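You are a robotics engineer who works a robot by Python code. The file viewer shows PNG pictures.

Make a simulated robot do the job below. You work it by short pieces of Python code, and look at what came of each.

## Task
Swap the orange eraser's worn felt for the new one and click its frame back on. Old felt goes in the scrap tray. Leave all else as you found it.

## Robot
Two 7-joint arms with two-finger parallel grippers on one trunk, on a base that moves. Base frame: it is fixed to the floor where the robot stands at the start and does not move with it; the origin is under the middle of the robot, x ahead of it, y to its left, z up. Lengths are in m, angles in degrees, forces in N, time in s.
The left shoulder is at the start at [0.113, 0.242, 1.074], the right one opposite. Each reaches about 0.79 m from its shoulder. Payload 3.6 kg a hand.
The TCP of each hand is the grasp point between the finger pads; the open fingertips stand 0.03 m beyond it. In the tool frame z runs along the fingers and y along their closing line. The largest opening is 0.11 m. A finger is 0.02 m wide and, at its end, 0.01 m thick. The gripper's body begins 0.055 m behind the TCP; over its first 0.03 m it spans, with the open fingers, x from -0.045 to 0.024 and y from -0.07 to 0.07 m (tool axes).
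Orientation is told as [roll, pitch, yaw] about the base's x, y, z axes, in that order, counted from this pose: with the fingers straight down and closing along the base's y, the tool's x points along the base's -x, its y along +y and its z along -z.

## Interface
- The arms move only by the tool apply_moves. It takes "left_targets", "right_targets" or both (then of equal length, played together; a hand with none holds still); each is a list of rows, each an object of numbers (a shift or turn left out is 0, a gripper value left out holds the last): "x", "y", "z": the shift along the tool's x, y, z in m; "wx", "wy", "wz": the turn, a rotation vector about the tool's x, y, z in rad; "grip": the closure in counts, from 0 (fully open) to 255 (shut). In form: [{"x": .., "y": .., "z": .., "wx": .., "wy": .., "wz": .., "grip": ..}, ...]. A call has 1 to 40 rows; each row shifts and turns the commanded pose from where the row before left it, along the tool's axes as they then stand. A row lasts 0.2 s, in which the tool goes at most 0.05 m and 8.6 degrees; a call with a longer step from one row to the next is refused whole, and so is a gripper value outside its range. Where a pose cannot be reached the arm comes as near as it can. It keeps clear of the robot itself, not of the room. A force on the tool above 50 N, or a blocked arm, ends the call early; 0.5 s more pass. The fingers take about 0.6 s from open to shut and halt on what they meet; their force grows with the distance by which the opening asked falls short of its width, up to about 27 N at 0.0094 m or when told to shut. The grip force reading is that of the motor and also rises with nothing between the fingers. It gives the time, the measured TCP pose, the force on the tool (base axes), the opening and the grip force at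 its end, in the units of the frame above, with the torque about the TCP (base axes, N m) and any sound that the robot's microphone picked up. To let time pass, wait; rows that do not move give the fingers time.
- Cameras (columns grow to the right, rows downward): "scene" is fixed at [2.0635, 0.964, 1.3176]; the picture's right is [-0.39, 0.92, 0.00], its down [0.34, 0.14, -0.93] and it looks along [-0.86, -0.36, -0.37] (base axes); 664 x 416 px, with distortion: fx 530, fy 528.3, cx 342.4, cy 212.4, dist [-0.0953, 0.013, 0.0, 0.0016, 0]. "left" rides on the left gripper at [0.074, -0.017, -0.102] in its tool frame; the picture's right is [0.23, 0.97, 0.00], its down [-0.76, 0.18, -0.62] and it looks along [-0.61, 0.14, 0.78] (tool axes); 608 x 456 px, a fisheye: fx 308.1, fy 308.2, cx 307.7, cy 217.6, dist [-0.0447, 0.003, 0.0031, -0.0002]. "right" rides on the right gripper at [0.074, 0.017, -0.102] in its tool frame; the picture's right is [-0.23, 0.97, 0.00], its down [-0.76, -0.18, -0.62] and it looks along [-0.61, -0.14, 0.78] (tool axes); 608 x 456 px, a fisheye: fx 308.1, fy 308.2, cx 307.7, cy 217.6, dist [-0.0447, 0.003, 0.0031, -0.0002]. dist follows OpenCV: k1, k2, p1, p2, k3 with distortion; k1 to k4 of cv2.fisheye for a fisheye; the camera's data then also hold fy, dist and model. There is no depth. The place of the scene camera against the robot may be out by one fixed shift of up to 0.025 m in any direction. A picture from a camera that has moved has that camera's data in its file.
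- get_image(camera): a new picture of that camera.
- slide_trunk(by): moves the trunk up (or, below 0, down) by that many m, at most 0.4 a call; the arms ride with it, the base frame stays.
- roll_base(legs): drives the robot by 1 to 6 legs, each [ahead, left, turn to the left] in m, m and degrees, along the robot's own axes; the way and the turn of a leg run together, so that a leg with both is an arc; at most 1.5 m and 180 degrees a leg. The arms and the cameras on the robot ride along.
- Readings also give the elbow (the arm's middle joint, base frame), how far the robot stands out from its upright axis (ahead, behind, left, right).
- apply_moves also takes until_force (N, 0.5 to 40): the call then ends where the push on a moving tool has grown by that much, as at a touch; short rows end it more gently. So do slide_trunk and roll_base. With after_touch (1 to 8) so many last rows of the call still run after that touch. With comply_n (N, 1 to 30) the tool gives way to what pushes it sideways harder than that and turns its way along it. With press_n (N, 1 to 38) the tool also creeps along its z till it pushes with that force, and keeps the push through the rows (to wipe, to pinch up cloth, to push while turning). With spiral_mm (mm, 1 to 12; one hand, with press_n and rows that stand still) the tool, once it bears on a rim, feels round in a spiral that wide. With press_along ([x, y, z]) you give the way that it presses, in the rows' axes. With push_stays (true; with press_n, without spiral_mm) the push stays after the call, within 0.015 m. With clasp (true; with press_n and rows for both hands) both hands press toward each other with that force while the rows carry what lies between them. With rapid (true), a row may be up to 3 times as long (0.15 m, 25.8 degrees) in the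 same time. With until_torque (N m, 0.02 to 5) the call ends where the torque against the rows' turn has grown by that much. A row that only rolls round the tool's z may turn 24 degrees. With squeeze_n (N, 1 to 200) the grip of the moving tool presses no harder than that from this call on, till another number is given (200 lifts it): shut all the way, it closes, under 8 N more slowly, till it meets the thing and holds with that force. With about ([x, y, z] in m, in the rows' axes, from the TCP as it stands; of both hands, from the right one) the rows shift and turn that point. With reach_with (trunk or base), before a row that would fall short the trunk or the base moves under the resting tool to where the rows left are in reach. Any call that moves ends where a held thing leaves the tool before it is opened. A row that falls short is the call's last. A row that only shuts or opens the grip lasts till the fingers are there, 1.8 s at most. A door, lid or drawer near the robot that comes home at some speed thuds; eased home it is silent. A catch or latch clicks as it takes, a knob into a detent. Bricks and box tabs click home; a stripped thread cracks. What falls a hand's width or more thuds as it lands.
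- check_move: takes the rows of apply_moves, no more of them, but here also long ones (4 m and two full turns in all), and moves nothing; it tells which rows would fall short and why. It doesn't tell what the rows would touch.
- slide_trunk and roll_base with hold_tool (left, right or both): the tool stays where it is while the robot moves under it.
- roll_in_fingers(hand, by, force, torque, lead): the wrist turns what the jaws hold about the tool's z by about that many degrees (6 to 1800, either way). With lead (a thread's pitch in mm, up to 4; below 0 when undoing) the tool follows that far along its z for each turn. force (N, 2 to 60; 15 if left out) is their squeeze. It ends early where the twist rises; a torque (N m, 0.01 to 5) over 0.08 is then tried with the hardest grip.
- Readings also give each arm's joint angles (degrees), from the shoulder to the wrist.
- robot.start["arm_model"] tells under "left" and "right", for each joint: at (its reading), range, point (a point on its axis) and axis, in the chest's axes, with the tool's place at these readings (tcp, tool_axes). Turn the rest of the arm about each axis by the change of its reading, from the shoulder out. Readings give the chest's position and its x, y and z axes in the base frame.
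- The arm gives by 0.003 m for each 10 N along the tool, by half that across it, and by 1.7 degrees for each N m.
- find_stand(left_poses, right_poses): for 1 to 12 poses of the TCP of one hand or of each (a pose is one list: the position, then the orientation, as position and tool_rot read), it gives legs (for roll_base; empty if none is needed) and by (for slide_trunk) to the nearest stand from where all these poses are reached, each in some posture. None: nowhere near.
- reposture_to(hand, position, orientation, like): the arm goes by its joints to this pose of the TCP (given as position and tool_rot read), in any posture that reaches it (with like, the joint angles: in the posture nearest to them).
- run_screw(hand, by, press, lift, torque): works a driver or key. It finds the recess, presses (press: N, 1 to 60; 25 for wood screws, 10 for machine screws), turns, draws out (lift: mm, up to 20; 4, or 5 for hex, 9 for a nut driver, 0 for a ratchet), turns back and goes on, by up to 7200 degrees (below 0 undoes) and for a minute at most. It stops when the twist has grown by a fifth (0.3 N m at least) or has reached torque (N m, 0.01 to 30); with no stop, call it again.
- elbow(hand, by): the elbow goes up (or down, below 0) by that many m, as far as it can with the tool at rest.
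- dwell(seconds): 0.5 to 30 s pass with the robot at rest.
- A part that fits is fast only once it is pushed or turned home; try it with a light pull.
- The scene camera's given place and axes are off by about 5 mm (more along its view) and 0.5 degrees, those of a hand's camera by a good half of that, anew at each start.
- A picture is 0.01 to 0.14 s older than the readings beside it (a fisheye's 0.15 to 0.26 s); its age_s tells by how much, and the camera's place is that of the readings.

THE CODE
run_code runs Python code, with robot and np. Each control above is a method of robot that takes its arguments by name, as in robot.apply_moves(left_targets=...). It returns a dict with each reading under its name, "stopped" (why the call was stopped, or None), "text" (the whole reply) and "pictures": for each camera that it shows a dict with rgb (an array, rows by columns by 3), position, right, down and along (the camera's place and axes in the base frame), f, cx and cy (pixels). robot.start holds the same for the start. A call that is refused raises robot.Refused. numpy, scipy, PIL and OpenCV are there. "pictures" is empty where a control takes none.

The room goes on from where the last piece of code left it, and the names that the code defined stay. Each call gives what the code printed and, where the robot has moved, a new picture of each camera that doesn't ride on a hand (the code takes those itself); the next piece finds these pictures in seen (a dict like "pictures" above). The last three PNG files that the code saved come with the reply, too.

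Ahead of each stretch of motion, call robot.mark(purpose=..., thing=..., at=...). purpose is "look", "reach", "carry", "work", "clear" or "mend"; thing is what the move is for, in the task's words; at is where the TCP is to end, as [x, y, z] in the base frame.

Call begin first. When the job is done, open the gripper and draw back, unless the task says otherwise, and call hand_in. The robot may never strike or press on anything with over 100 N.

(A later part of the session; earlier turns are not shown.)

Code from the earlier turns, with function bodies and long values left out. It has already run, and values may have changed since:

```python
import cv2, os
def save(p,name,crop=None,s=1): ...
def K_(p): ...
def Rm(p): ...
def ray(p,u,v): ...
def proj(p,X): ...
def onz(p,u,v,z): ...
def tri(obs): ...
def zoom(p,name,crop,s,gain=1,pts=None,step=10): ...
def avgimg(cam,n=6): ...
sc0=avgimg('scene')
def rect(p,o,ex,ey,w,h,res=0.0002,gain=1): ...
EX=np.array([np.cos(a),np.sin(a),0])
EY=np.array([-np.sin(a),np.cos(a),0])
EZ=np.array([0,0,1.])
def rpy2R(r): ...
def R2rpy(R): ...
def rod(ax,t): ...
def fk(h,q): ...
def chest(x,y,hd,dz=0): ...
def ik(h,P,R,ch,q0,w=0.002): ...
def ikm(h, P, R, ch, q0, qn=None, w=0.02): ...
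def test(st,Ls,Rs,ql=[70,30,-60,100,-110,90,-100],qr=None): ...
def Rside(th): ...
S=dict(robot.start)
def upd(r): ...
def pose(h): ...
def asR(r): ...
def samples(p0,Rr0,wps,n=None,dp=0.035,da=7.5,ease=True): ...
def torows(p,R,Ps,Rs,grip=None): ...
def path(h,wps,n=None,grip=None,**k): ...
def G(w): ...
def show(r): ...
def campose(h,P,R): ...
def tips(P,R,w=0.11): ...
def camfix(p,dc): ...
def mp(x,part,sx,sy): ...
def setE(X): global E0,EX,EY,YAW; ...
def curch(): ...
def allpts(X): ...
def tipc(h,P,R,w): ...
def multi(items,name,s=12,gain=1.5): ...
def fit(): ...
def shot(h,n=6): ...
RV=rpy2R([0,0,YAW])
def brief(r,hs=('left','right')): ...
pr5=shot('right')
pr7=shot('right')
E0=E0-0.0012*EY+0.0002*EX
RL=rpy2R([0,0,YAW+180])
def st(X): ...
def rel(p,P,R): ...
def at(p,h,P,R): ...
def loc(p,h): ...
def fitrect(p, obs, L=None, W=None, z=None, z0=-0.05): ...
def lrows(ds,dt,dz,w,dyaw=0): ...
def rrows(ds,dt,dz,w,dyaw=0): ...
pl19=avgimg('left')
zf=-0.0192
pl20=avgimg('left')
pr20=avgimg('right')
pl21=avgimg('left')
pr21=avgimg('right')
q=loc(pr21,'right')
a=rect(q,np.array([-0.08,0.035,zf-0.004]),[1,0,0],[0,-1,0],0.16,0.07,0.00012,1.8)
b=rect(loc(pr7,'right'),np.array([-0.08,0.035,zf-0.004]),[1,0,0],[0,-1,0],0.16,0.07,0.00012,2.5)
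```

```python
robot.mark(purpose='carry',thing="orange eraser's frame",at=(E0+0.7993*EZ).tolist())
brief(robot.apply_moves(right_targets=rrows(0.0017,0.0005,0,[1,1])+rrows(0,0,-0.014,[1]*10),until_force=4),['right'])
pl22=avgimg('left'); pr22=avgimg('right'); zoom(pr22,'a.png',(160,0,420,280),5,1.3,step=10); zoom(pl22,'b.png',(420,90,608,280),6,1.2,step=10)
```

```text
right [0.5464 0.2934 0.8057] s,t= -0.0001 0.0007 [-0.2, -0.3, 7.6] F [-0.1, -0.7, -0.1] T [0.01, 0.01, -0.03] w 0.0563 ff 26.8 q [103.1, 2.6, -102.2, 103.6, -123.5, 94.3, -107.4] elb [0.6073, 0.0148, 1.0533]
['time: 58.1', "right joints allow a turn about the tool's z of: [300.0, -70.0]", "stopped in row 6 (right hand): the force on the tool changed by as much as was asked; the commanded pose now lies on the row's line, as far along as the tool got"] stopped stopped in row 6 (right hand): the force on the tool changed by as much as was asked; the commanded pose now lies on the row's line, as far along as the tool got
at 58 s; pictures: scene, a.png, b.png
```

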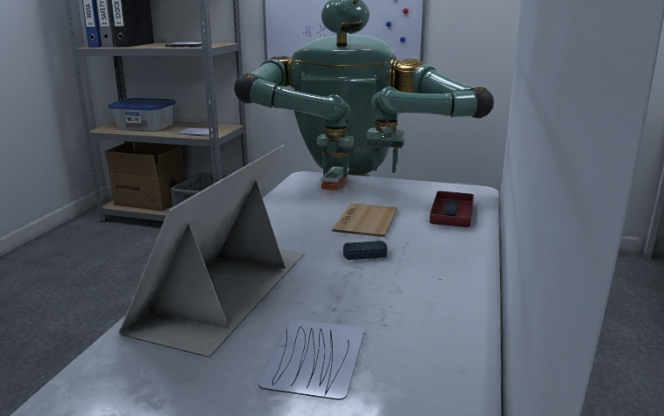

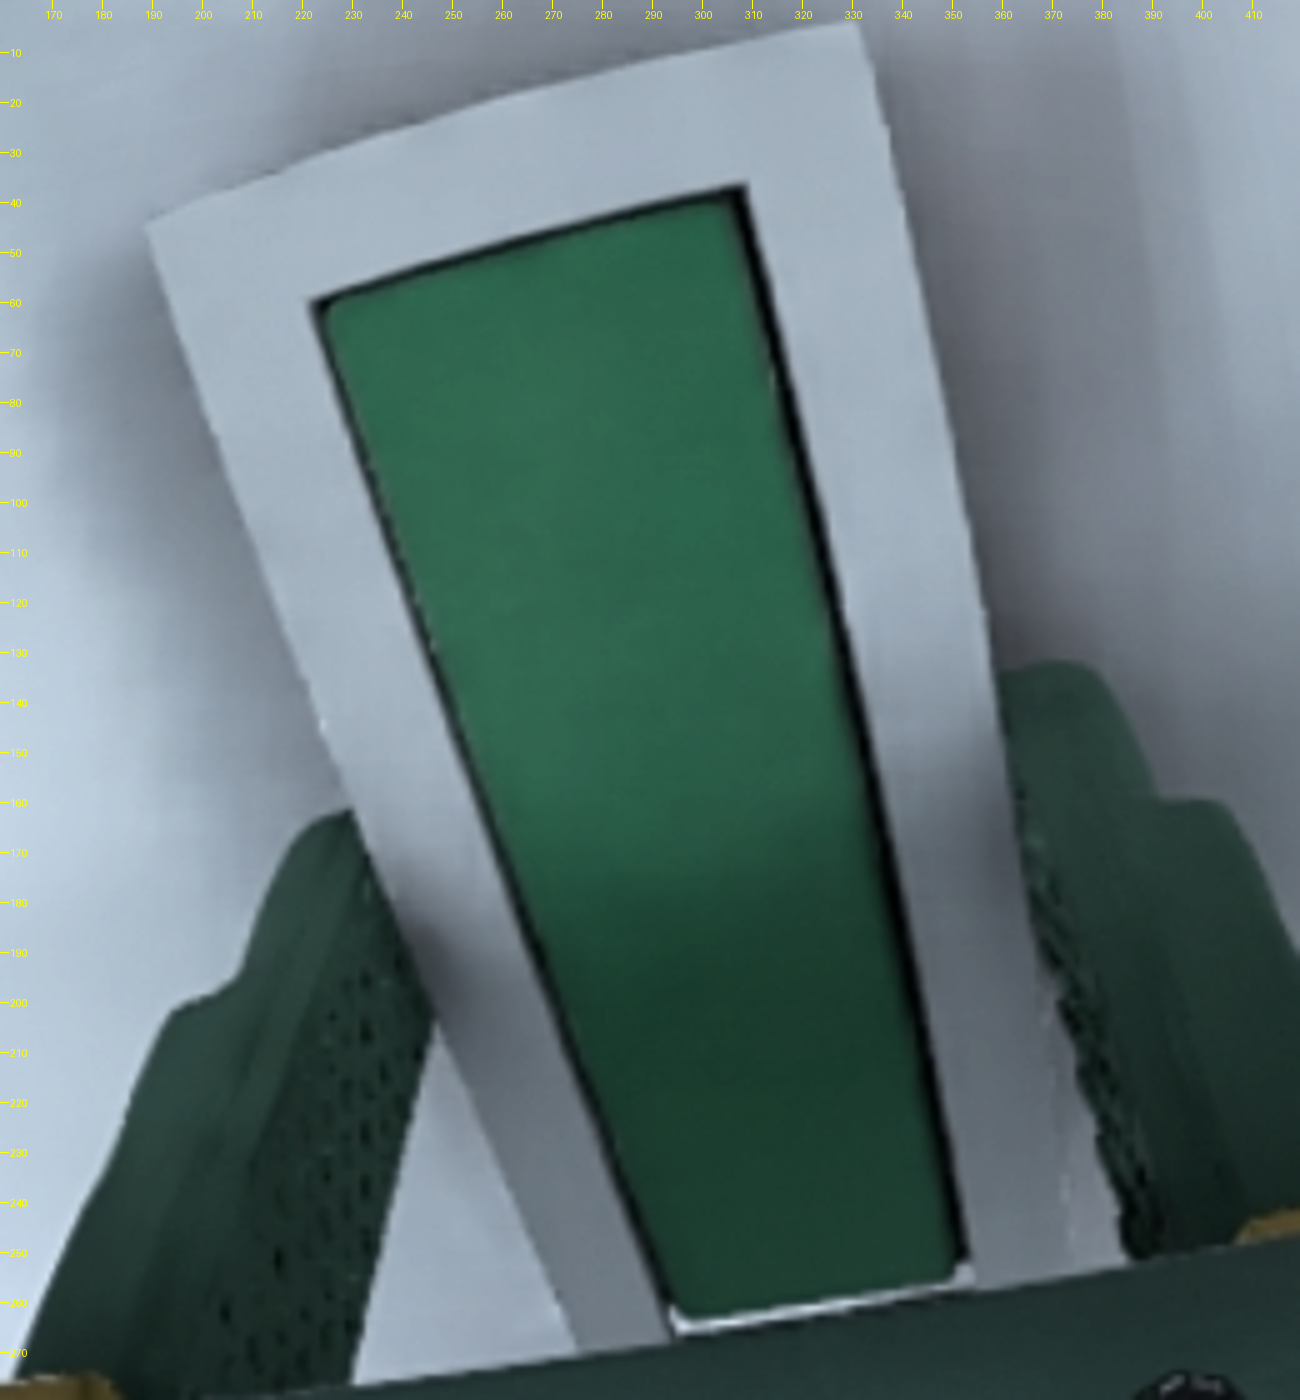

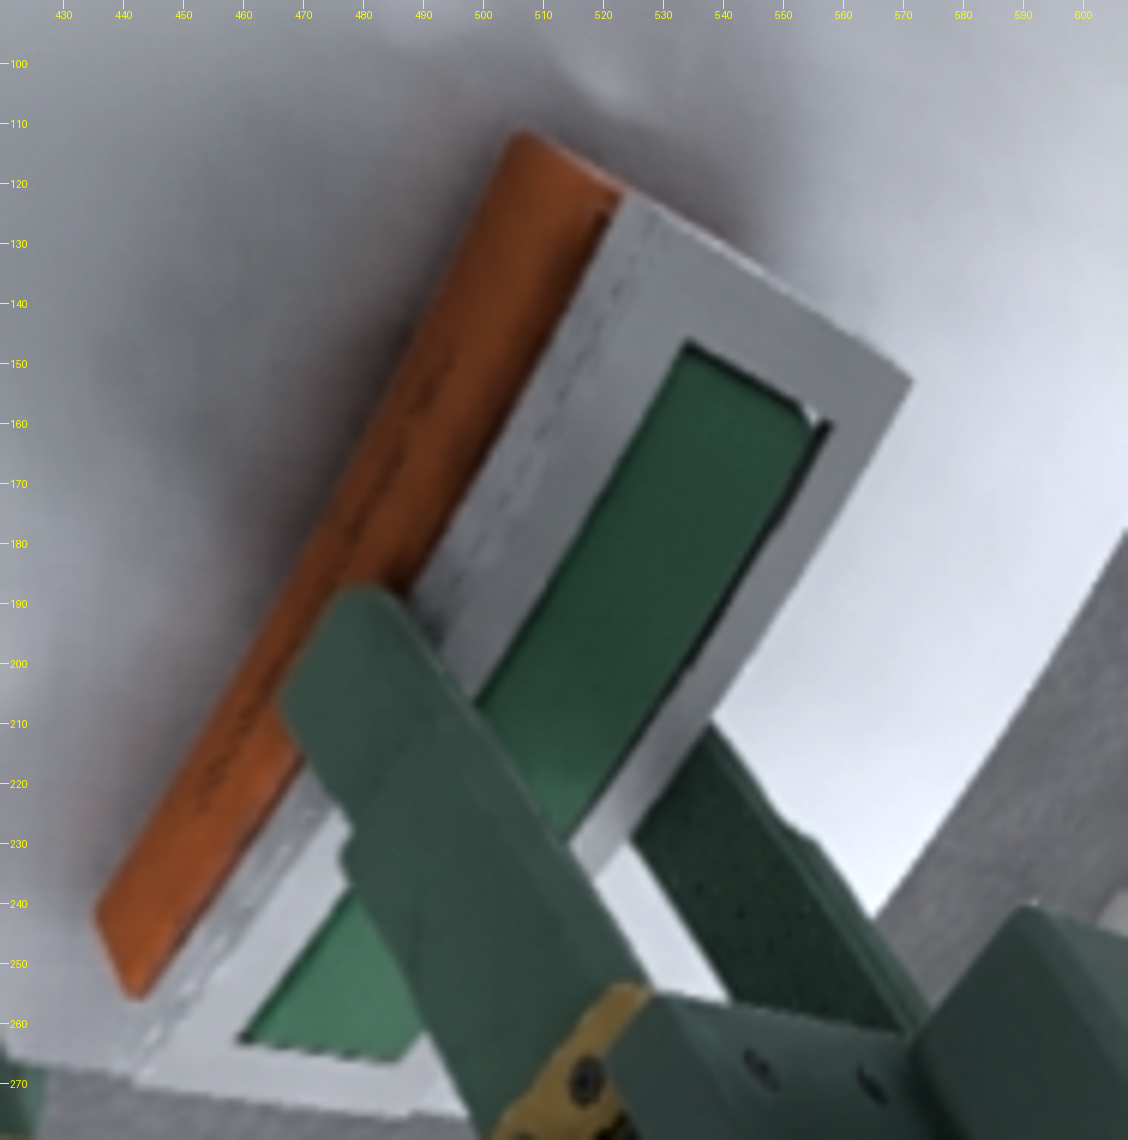

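```python
q=loc(pr22,'right')
print('window',[onz(q,u,v,zf)[:2] for u,v in [(220.5,59.3),(308.8,35.6),(294.5,266.5),(354.3,256.5)]])
print('felt',[onz(q,u,v,zf-0.001)[:2] for u,v in [(223.7,61),(304.8,39.3),(295.5,263.5),(350.3,255.3)]])
ql=loc(pl22,'left')
for zl in (0.8385,0.841):
    print('body',[onz(ql,u,v,.752-zl)[:2] for u,v in [(505.5,110.2),(434.5,242)]],'pocket corner',onz(ql,523,132,.7755-zl)[:2])
    print('frame bottom',[onz(ql,u,v,.7785-zl)[:2] for u,v in [(523.8,121),(488,189),(447,252)]],'top',[onz(ql,u,v,.7875-zl)[:2] for u,v in [(571.8,152.8),(441.5,269.5)]],'win',[onz(ql,u,v,.7875-zl)[:2] for u,v in [(533.5,145.5),(558.3,160),(458.2,263)]])
multi([(pl19,(500,105,560,160),None),(pl22,(500,105,560,160),None)],'a.png',11,1.5)
multi([(pr5,(212,25,325,85),None)],'b.png',11,2.5);multi([(pr22,(212,25,325,85),None)],'c.png',11,1.5)
```

```text
window [array([-0.0584, -0.0173]), array([-0.0583,  0.017 ]), array([ 0.0574, -0.0173]), array([0.0572, 0.0168])]
felt [array([-0.0572, -0.0166]), array([-0.0571,  0.0153]), array([ 0.0561, -0.0164]), array([0.0568, 0.0147])]
body [array([ 0.0605, -0.1366]), array([-0.074 , -0.1368])] pocket corner [ 0.0545 -0.1414]
frame bottom [array([ 0.0623, -0.1346]), array([ 0.0041, -0.1342]), array([-0.0611, -0.1331])] top [array([ 0.0624, -0.1906]), array([-0.0731, -0.1314])] win [array([ 0.0512, -0.1454]), array([ 0.0513, -0.179 ]), array([-0.0631, -0.1432])]
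body [array([ 0.0603, -0.1386]), array([-0.0759, -0.1388])] pocket corner [ 0.0542 -0.1437]
frame bottom [array([ 0.0621, -0.1369]), array([ 0.003 , -0.1365]), array([-0.0631, -0.1354])] top [array([ 0.0622, -0.1939]), array([-0.0755, -0.1338])] win [array([ 0.0508, -0.148 ]), array([ 0.0509, -0.1822]), array([-0.0654, -0.1458])]
at 58 s; pictures: b.png, t.png, c.png
```

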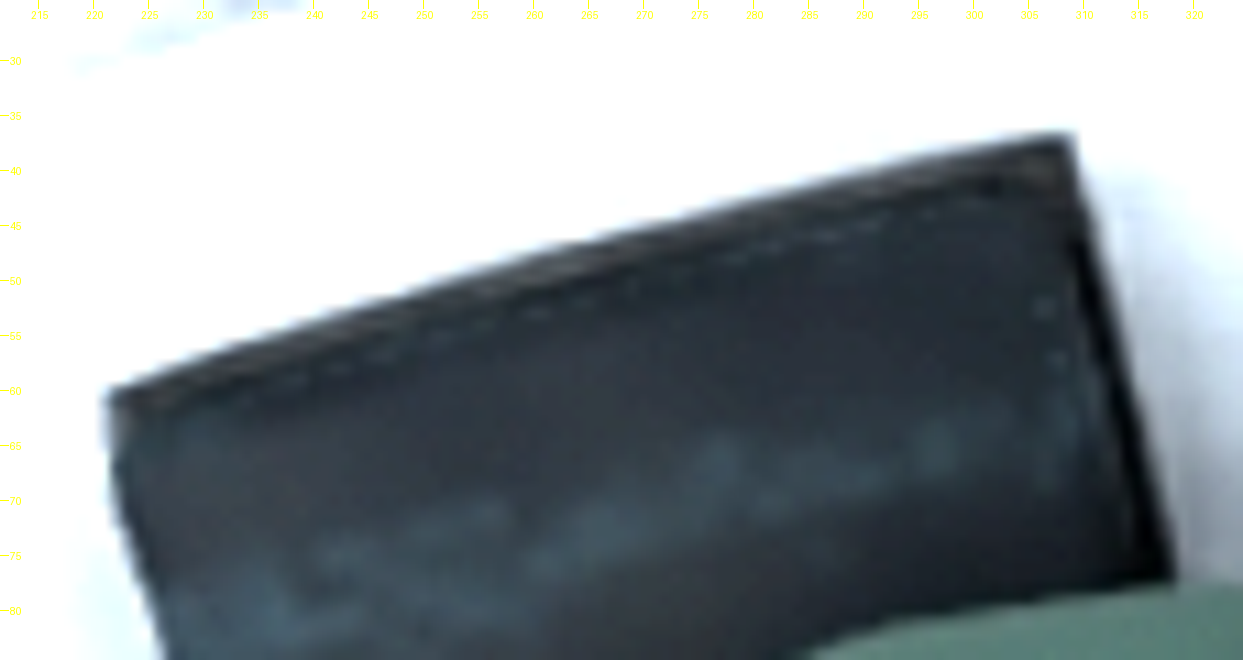

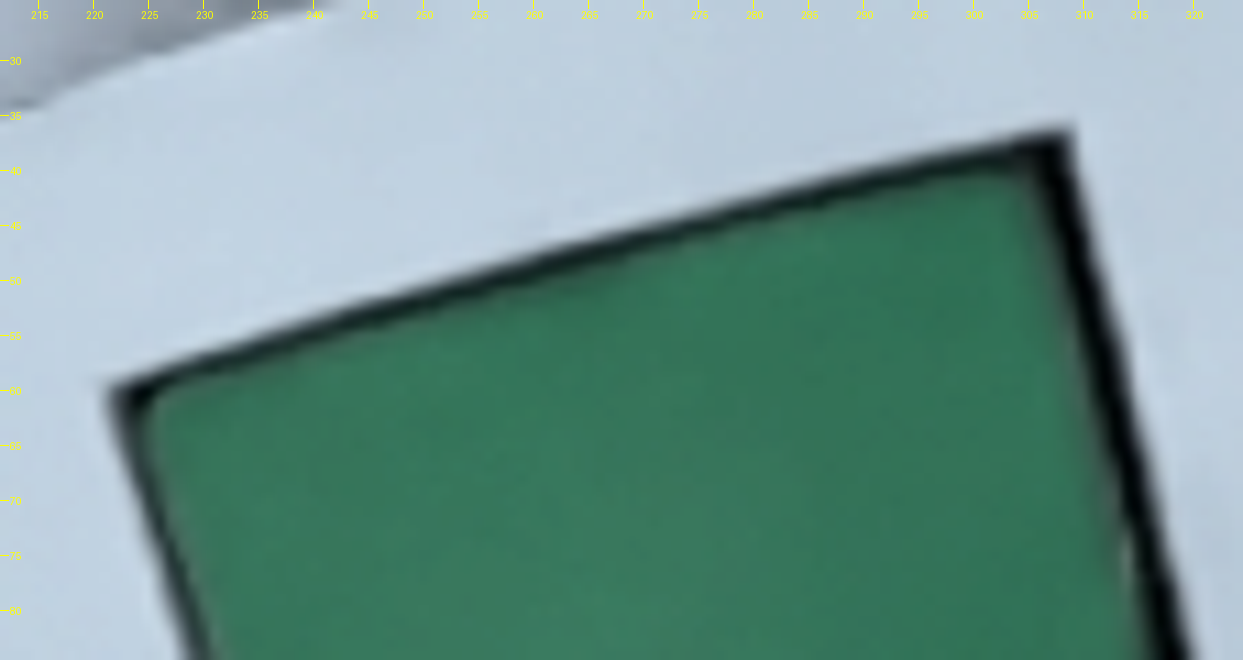

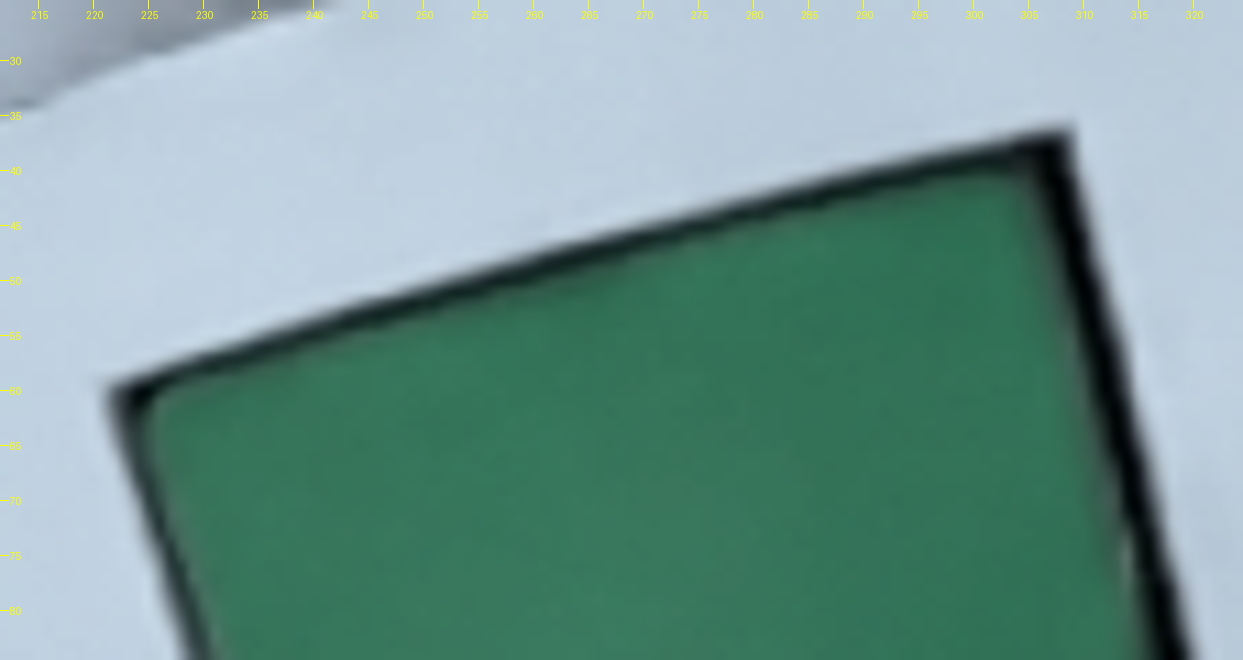

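```python
robot.mark(purpose='work',thing="orange eraser's frame",at=(E0+0.7993*EZ).tolist())
r0=rrows(0.0001,-0.0007,0,[1,1])
for r in r0: r['wy']=0.0048
brief(robot.apply_moves(right_targets=r0+rrows(0,0,-0.011,[1]*10),until_force=5),['right'])
pl23=avgimg('left'); pr23=avgimg('right'); zoom(pr23,'a.png',(160,0,420,280),5,1.3,step=10); zoom(pl23,'b.png',(420,90,608,280),6,1.2,step=10)
```

```text
right [0.5467 0.2932 0.7988] s,t= 0.0001 0.0005 [0.0, 0.9, 7.7] F [-0.6, -0.3, 2.0] T [-0.01, -0.01, -0.01] w 0.0563 ff 27.2 q [102.1, 2.8, -102.6, 102.7, -123.0, 93.5, -108.2] elb [0.6077, 0.0184, 1.049]
['time: 60.9', "right joints allow a turn about the tool's z of: [300.0, -70.0]", 'heard: snap', "stopped in row 11 (right hand): the force on the tool changed by as much as was asked; the commanded pose now lies on the row's line, as far along as the tool got"] stopped stopped in row 11 (right hand): the force on the tool changed by as much as was asked; the commanded pose now lies on the row's line, as far along as the tool got
at 61 s; pictures: scene, a.png, b.png
```

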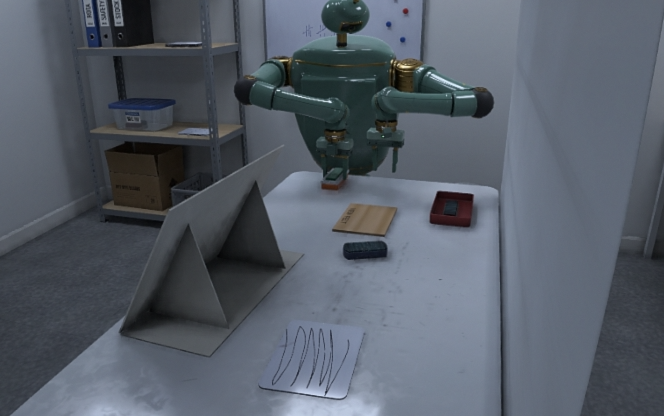

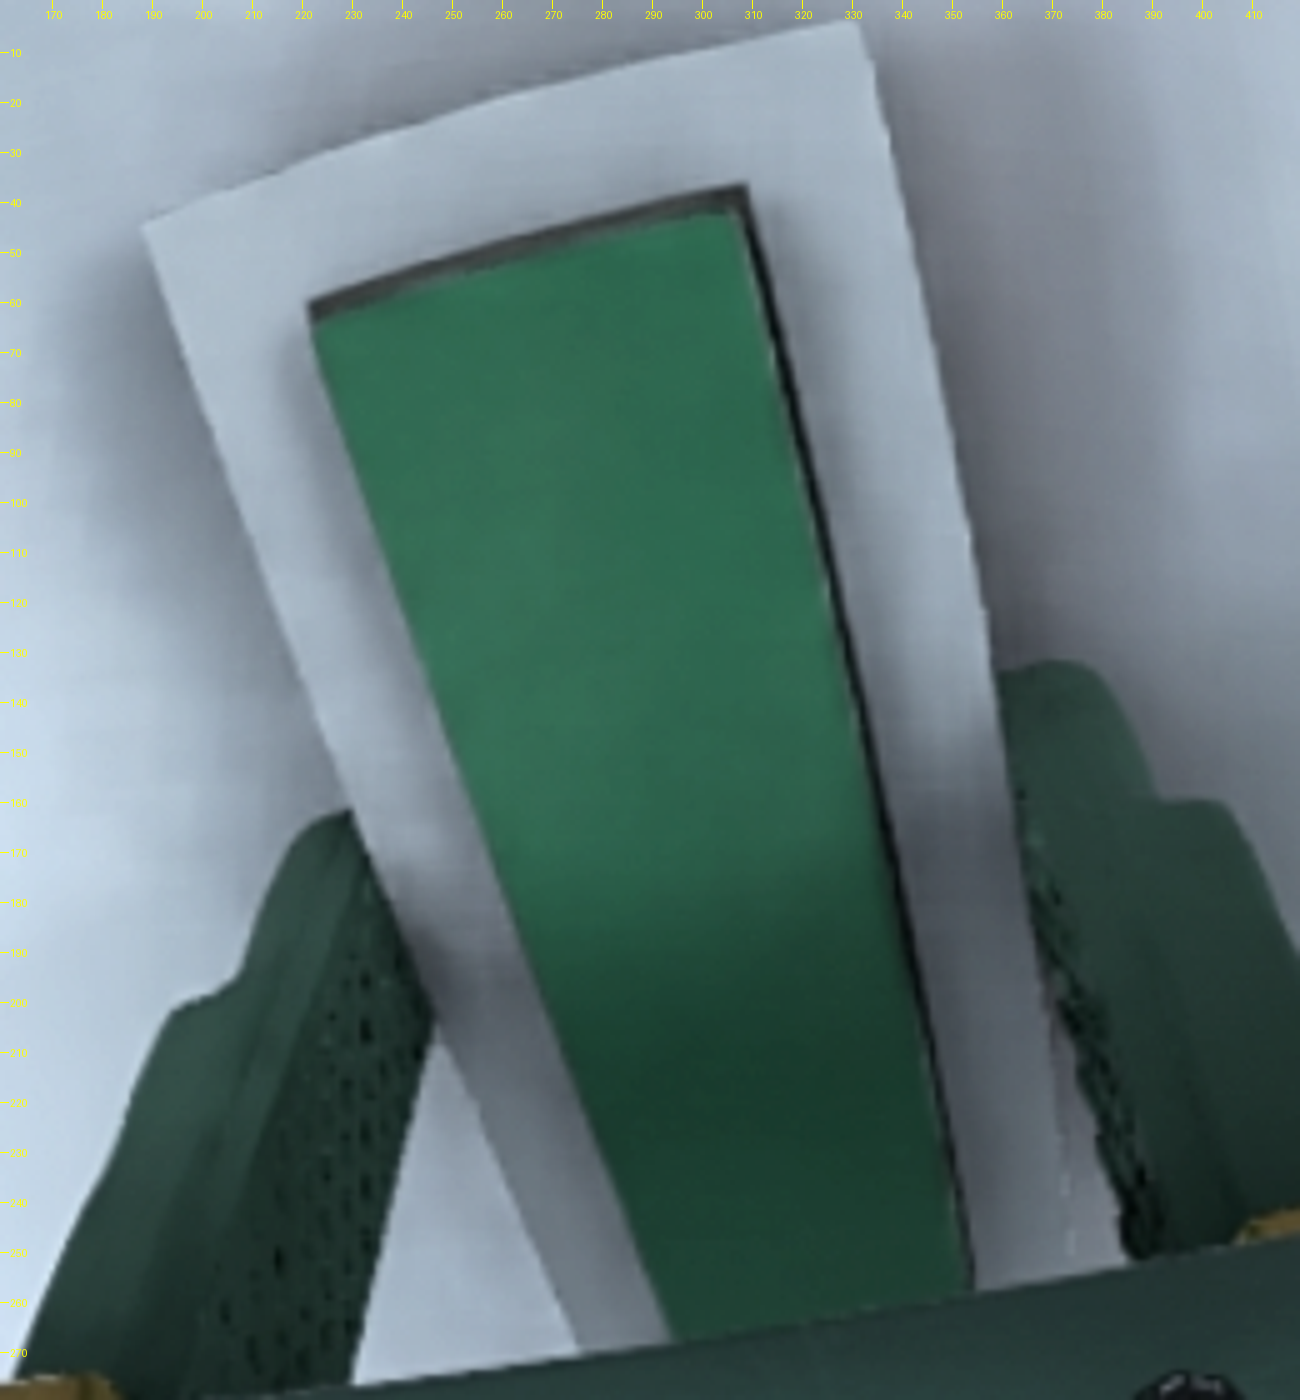

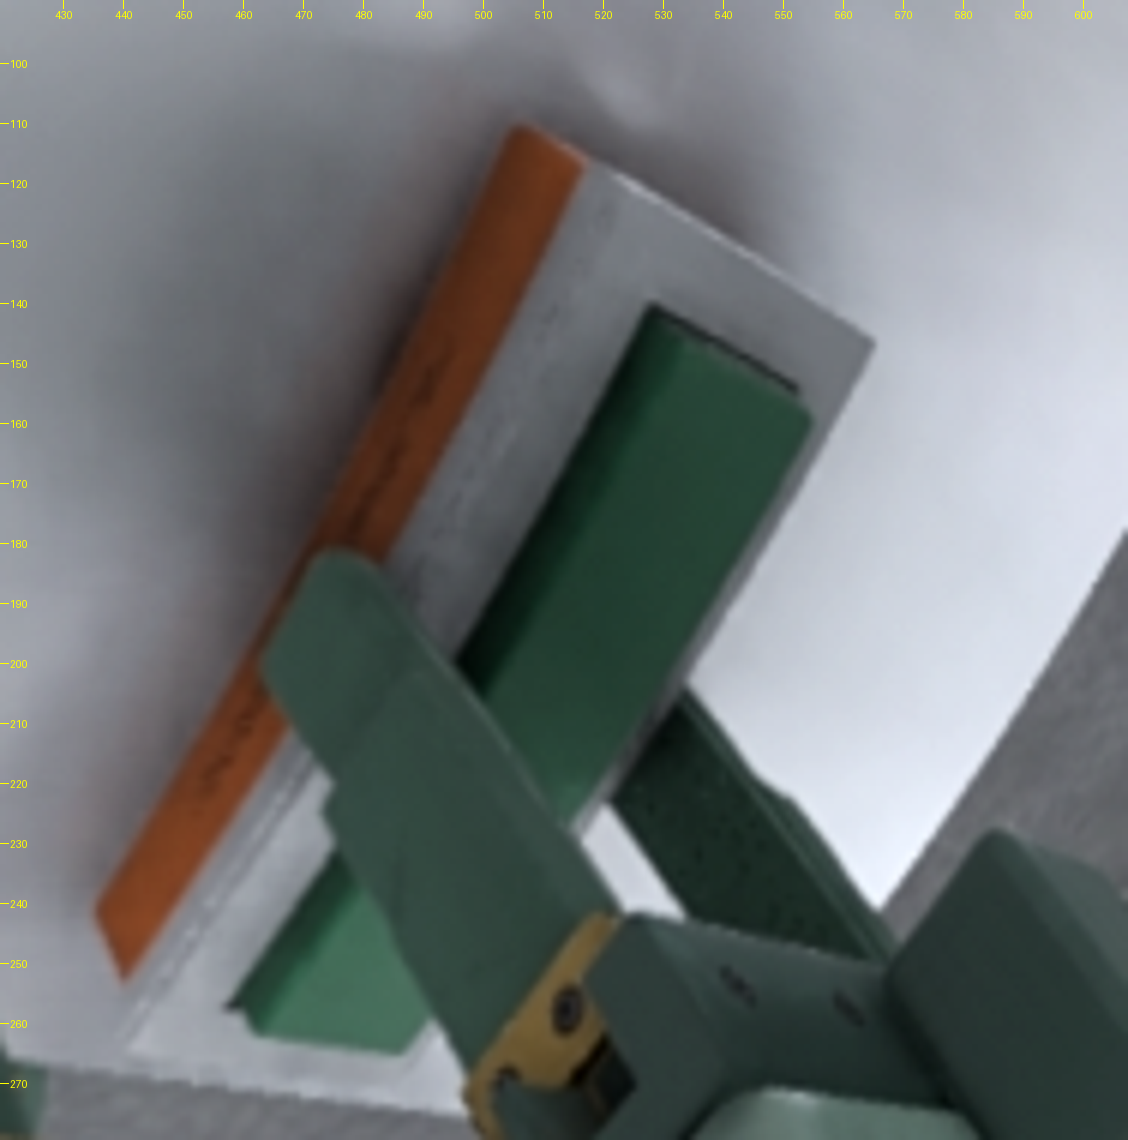

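```python
robot.mark(purpose='work',thing="orange eraser's frame",at=(E0+0.7985*EZ).tolist())
brief(robot.apply_moves(right_targets=[dict(x=0)]*4,press_n=18),['right'])
pl24=avgimg('left'); pr24=avgimg('right')
Fz=S['right_ft_force'][2]; up=0.006+max(Fz,0)*0.0003
robot.mark(purpose='work',thing="orange eraser's frame",at=(E0+0.8045*EZ).tolist())
brief(robot.apply_moves(right_targets=rrows(0,0,up,[1,1,1,1])+[dict(x=0)]),['right'])
pl25=avgimg('left'); pr25=avgimg('right')
multi([(pl24,(425,100,590,280),None),(pl25,(425,100,590,280),None)],'a.png',4,1.3)
multi([(pr24,(180,0,390,280),None),(pr25,(180,0,390,280),None)],'b.png',3,1.3)
```

```text
right [0.5466 0.2932 0.7987] s,t= 0.0 0.0005 [0.0, 0.9, 7.7] F [1.9, -1.5, 16.9] T [-0.06, 0.05, 0.04] w 0.0563 ff 26.6 q [102.1, 2.7, -102.6, 102.5, -122.9, 93.4, -108.3] elb [0.6077, 0.0184, 1.049]
['time: 62.0', "right joints allow a turn about the tool's z of: [300.0, -70.0]"] stopped None
right [0.5459 0.2928 0.8024] s,t= -0.0007 0.0002 [-0.1, 0.9, 7.7] F [-1.2, 0.7, -0.2] T [0.01, 0.0, 0.01] w 0.0563 ff 26.9 q [102.5, 2.8, -102.5, 102.9, -122.6, 93.5, -108.1] elb [0.6083, 0.0174, 1.0523]
['time: 63.2', "right joints allow a turn about the tool's z of: [300.0, -70.0]"] stopped None
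at 63 s; pictures: scene, a.png, t.png, b.png
```

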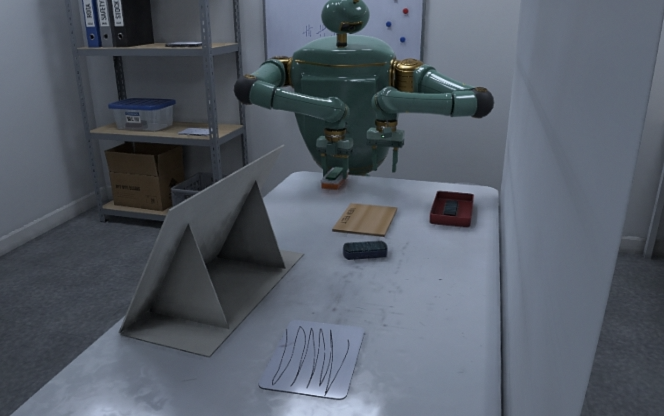

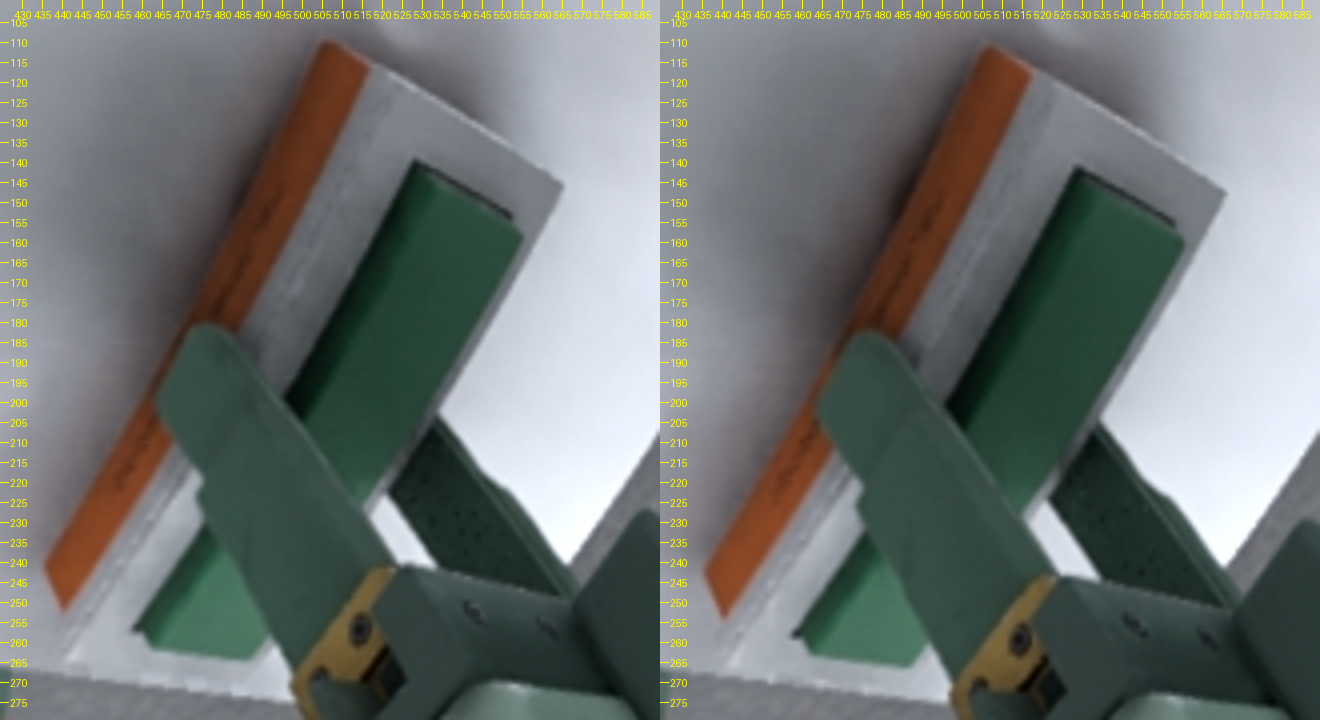

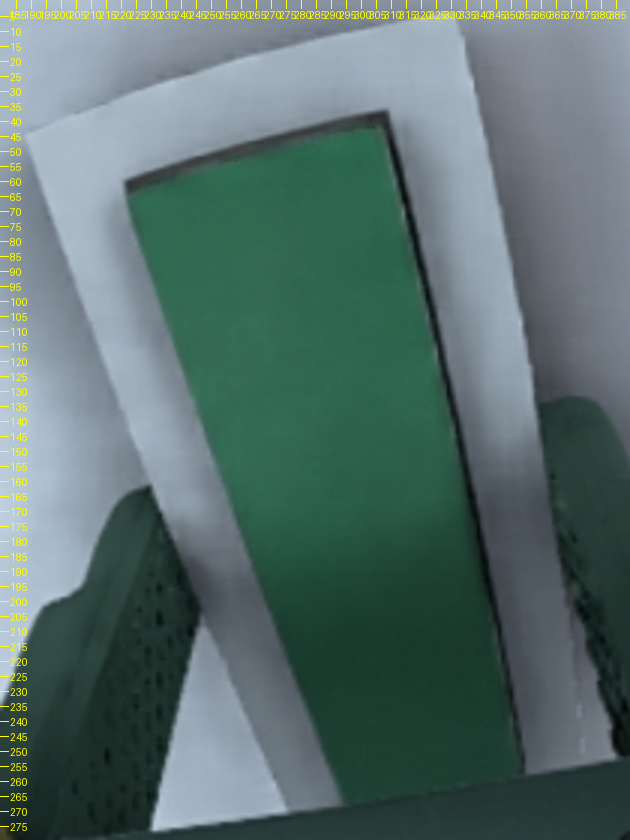

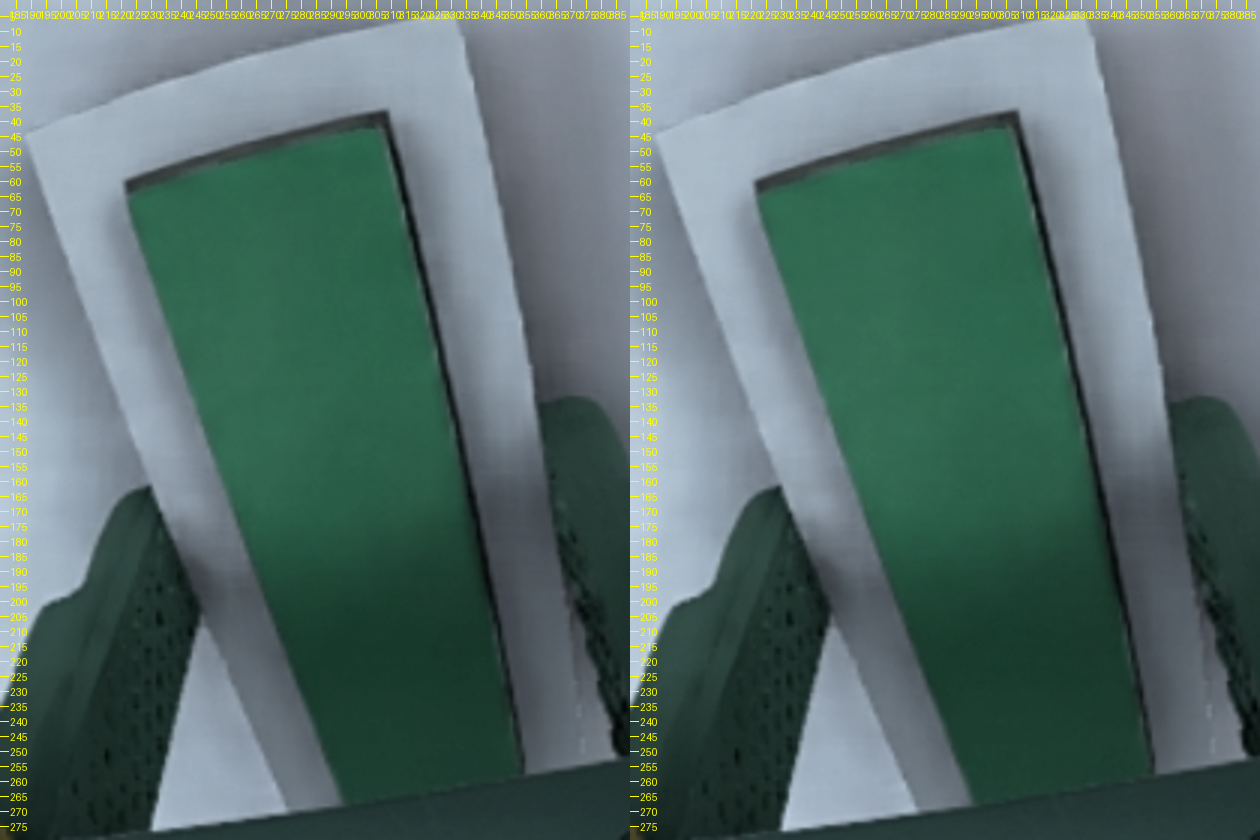

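```python
robot.mark(purpose='work',thing="orange eraser's frame",at=(E0+0.807*EZ).tolist())
brief(robot.apply_moves(right_targets=rrows(0,0,0.005,[1,1])+[dict(x=0)]),['right'])
pl26=avgimg('left'); pr26=avgimg('right')
multi([(pl24,(425,100,590,280),None),(pl26,(425,100,590,280),None)],'a.png',4,1.3); os.remove('/tmp/t.png')
```

```text
right [0.5472 0.2912 0.8051] s,t= 0.0004 -0.0016 [-0.1, 0.9, 7.7] F [0.9, -0.1, -0.7] T [-0.03, 0.0, 0.0] w 0.0563 ff 26.8 q [103.1, 2.9, -102.1, 103.2, -122.1, 93.9, -108.3] elb [0.605, 0.0116, 1.056]
['time: 64.0', "right joints allow a turn about the tool's z of: [300.0, -70.0]"] stopped None
at 64 s; pictures: scene, a.png
```

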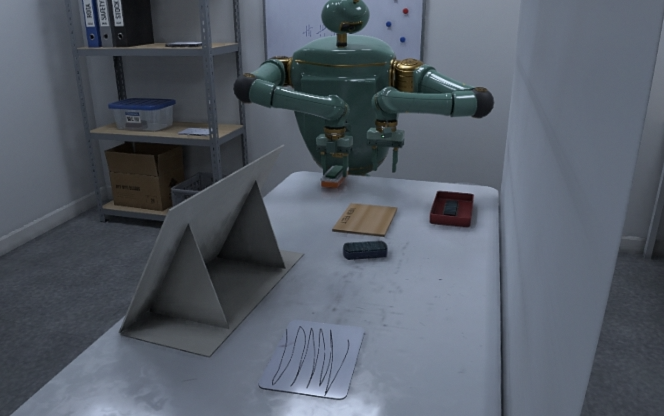

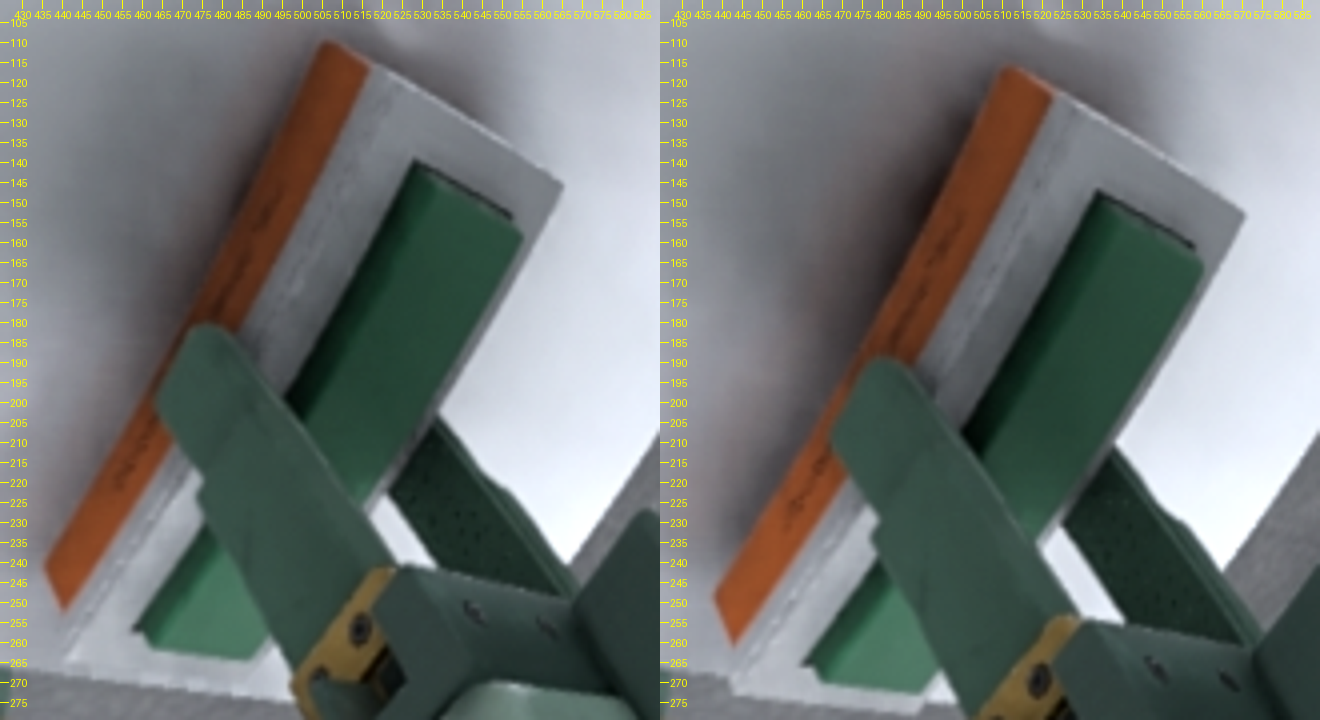

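```python
robot.mark(purpose='carry',thing='orange eraser',at=(E0+0.7987*EZ).tolist())
r=robot.apply_moves(right_targets=rrows(0,0,-0.012,[1]*8),until_force=2.5); brief(r,['right'])
assert r['stopped'] and S['right_position'][2]<0.8015
P,R=pose('right'); PE=E0-0.05*EY-0.01*EX+0.92*EZ
robot.mark(purpose='clear',thing='orange eraser',at=PE.tolist())
rr=[dict(grip=G(0.085))]+path('right',[(P+0.04*EZ,RV),(PE,RV)],n=7); rr[2]['grip']=0
rl=[dict(x=0)]+path('left',[(pose('left')[0]+0.08*EZ,RL)],n=7,grip=0)
print(robot.check_move(left_targets=rl,right_targets=rr)['text'])
brief(robot.apply_moves(left_targets=rl,right_targets=rr))
pl27=avgimg('left'); pr27=avgimg('right'); sc1=avgimg('scene')
save(np.hstack([pl27['rgb'],pr27['rgb']]),'a.png',None,1.2)
save(np.vstack([sc0['rgb'][155:275,290:500],sc1['rgb'][155:275,290:500]]),'b.png',None,5)
```

```text
right [0.5475 0.2916 0.7981] s,t= 0.0007 -0.0012 [-0.1, 0.9, 7.7] F [0.0, 0.0, -1.4] T [-0.01, -0.01, -0.05] w 0.0563 ff 26.4 q [102.3, 2.7, -102.8, 102.7, -122.6, 93.1, -108.1] elb [0.608, 0.0163, 1.0507]
['time: 66.1', "right joints allow a turn about the tool's z of: [300.0, -70.0]", "stopped in row 8 (right hand): the force on the tool changed by as much as was asked; the commanded pose now lies on the row's line, as far along as the tool got"] stopped stopped in row 8 (right hand): the force on the tool changed by as much as was asked; the commanded pose now lies on the row's line, as far along as the tool got
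every row is in reach
left [0.5307 0.4579 0.92  ] s,t= 0.0063 0.1658 [-0.1, -0.1, -172.6] F [-0.3, 0.0, -0.3] T [0.02, 0.0, -0.04] w 0.1101 ff 0.1 q [99.9, 57.3, -76.0, 133.2, -127.8, 122.9, 33.9] elb [0.4041, 0.7158, 1.0648]
right [0.5414 0.2408 0.9227] s,t= -0.0121 -0.0508 [-0.2, -0.4, 7.7] F [-0.6, 0.0, 0.5] T [0.01, -0.01, 0.03] w 0.1099 ff 0.1 q [116.9, 12.9, -93.3, 115.8, -112.1, 102.2, -110.5] elb [0.6061, -0.0377, 1.1361]
['time: 68.4', "left joints allow a turn about the tool's z of: [210.0, -160.0]", "right joints allow a turn about the tool's z of: [310.0, -60.0]"] stopped None
at 68 s; pictures: scene, a.png, b.png
```

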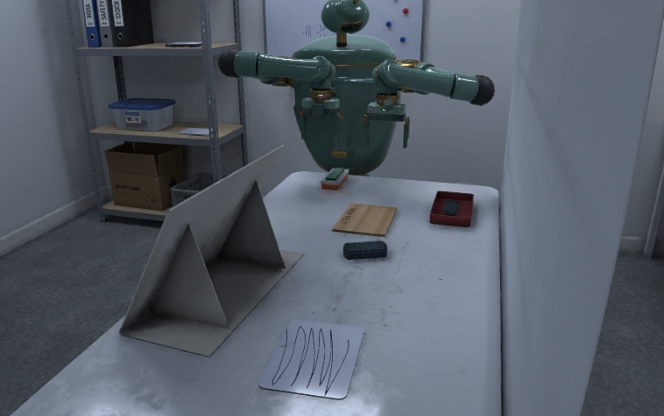

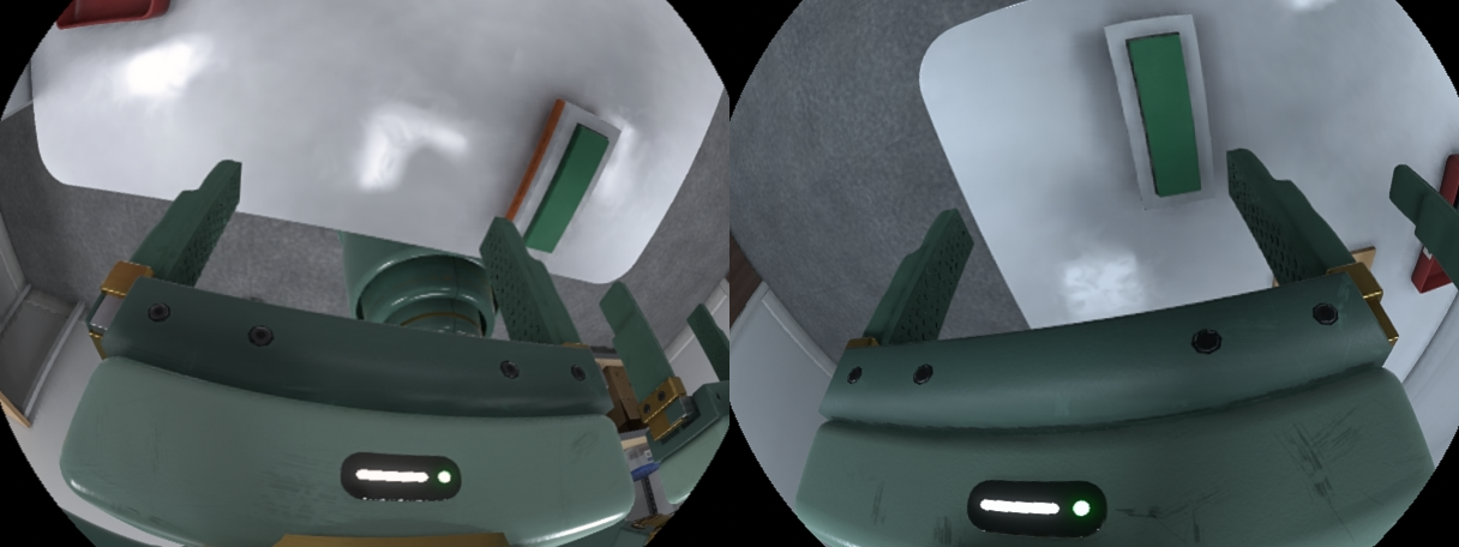

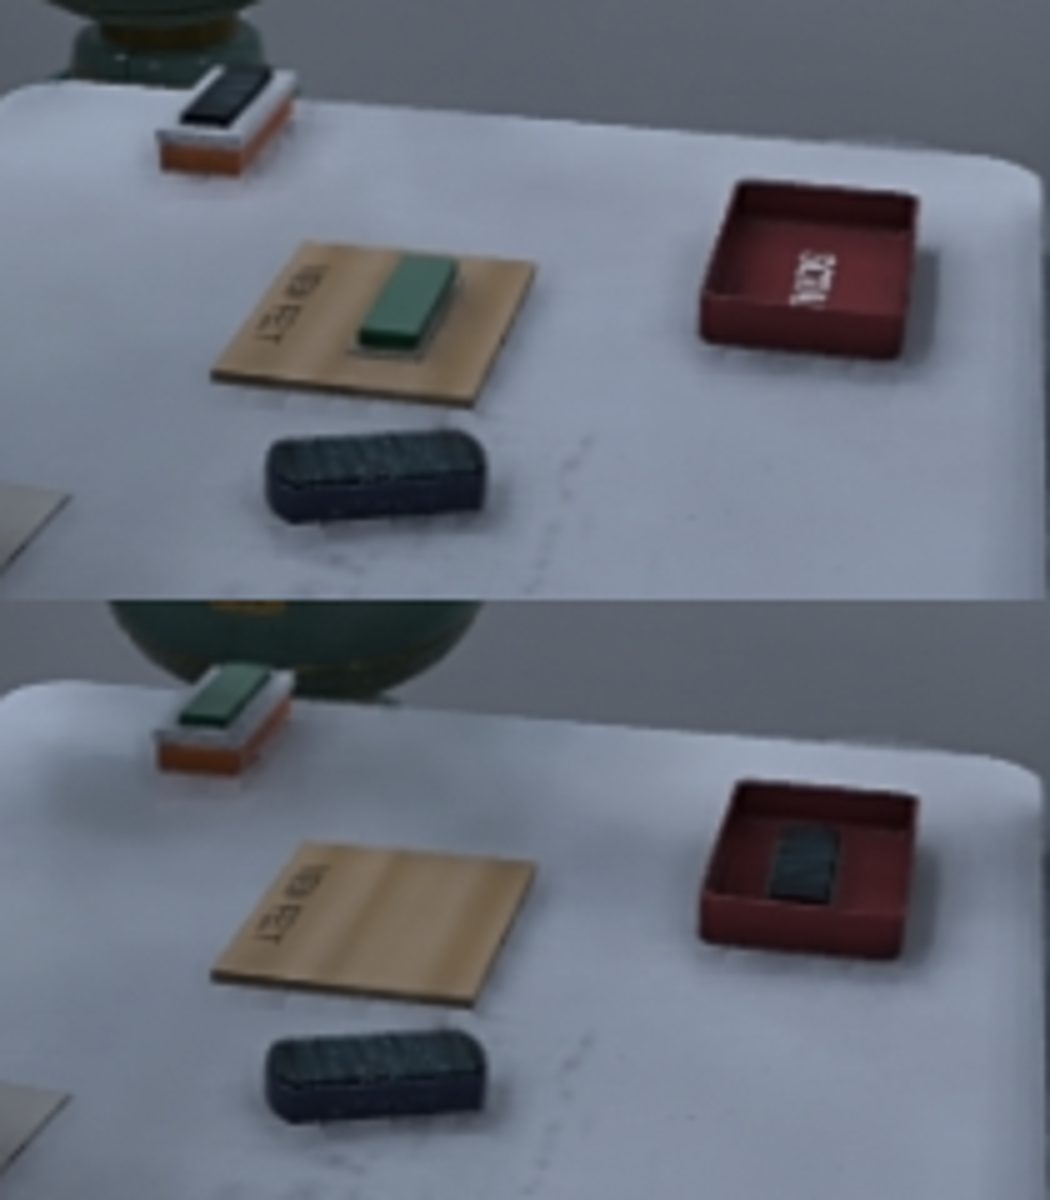

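Request:
hand_in()

```text
Handed in.
```

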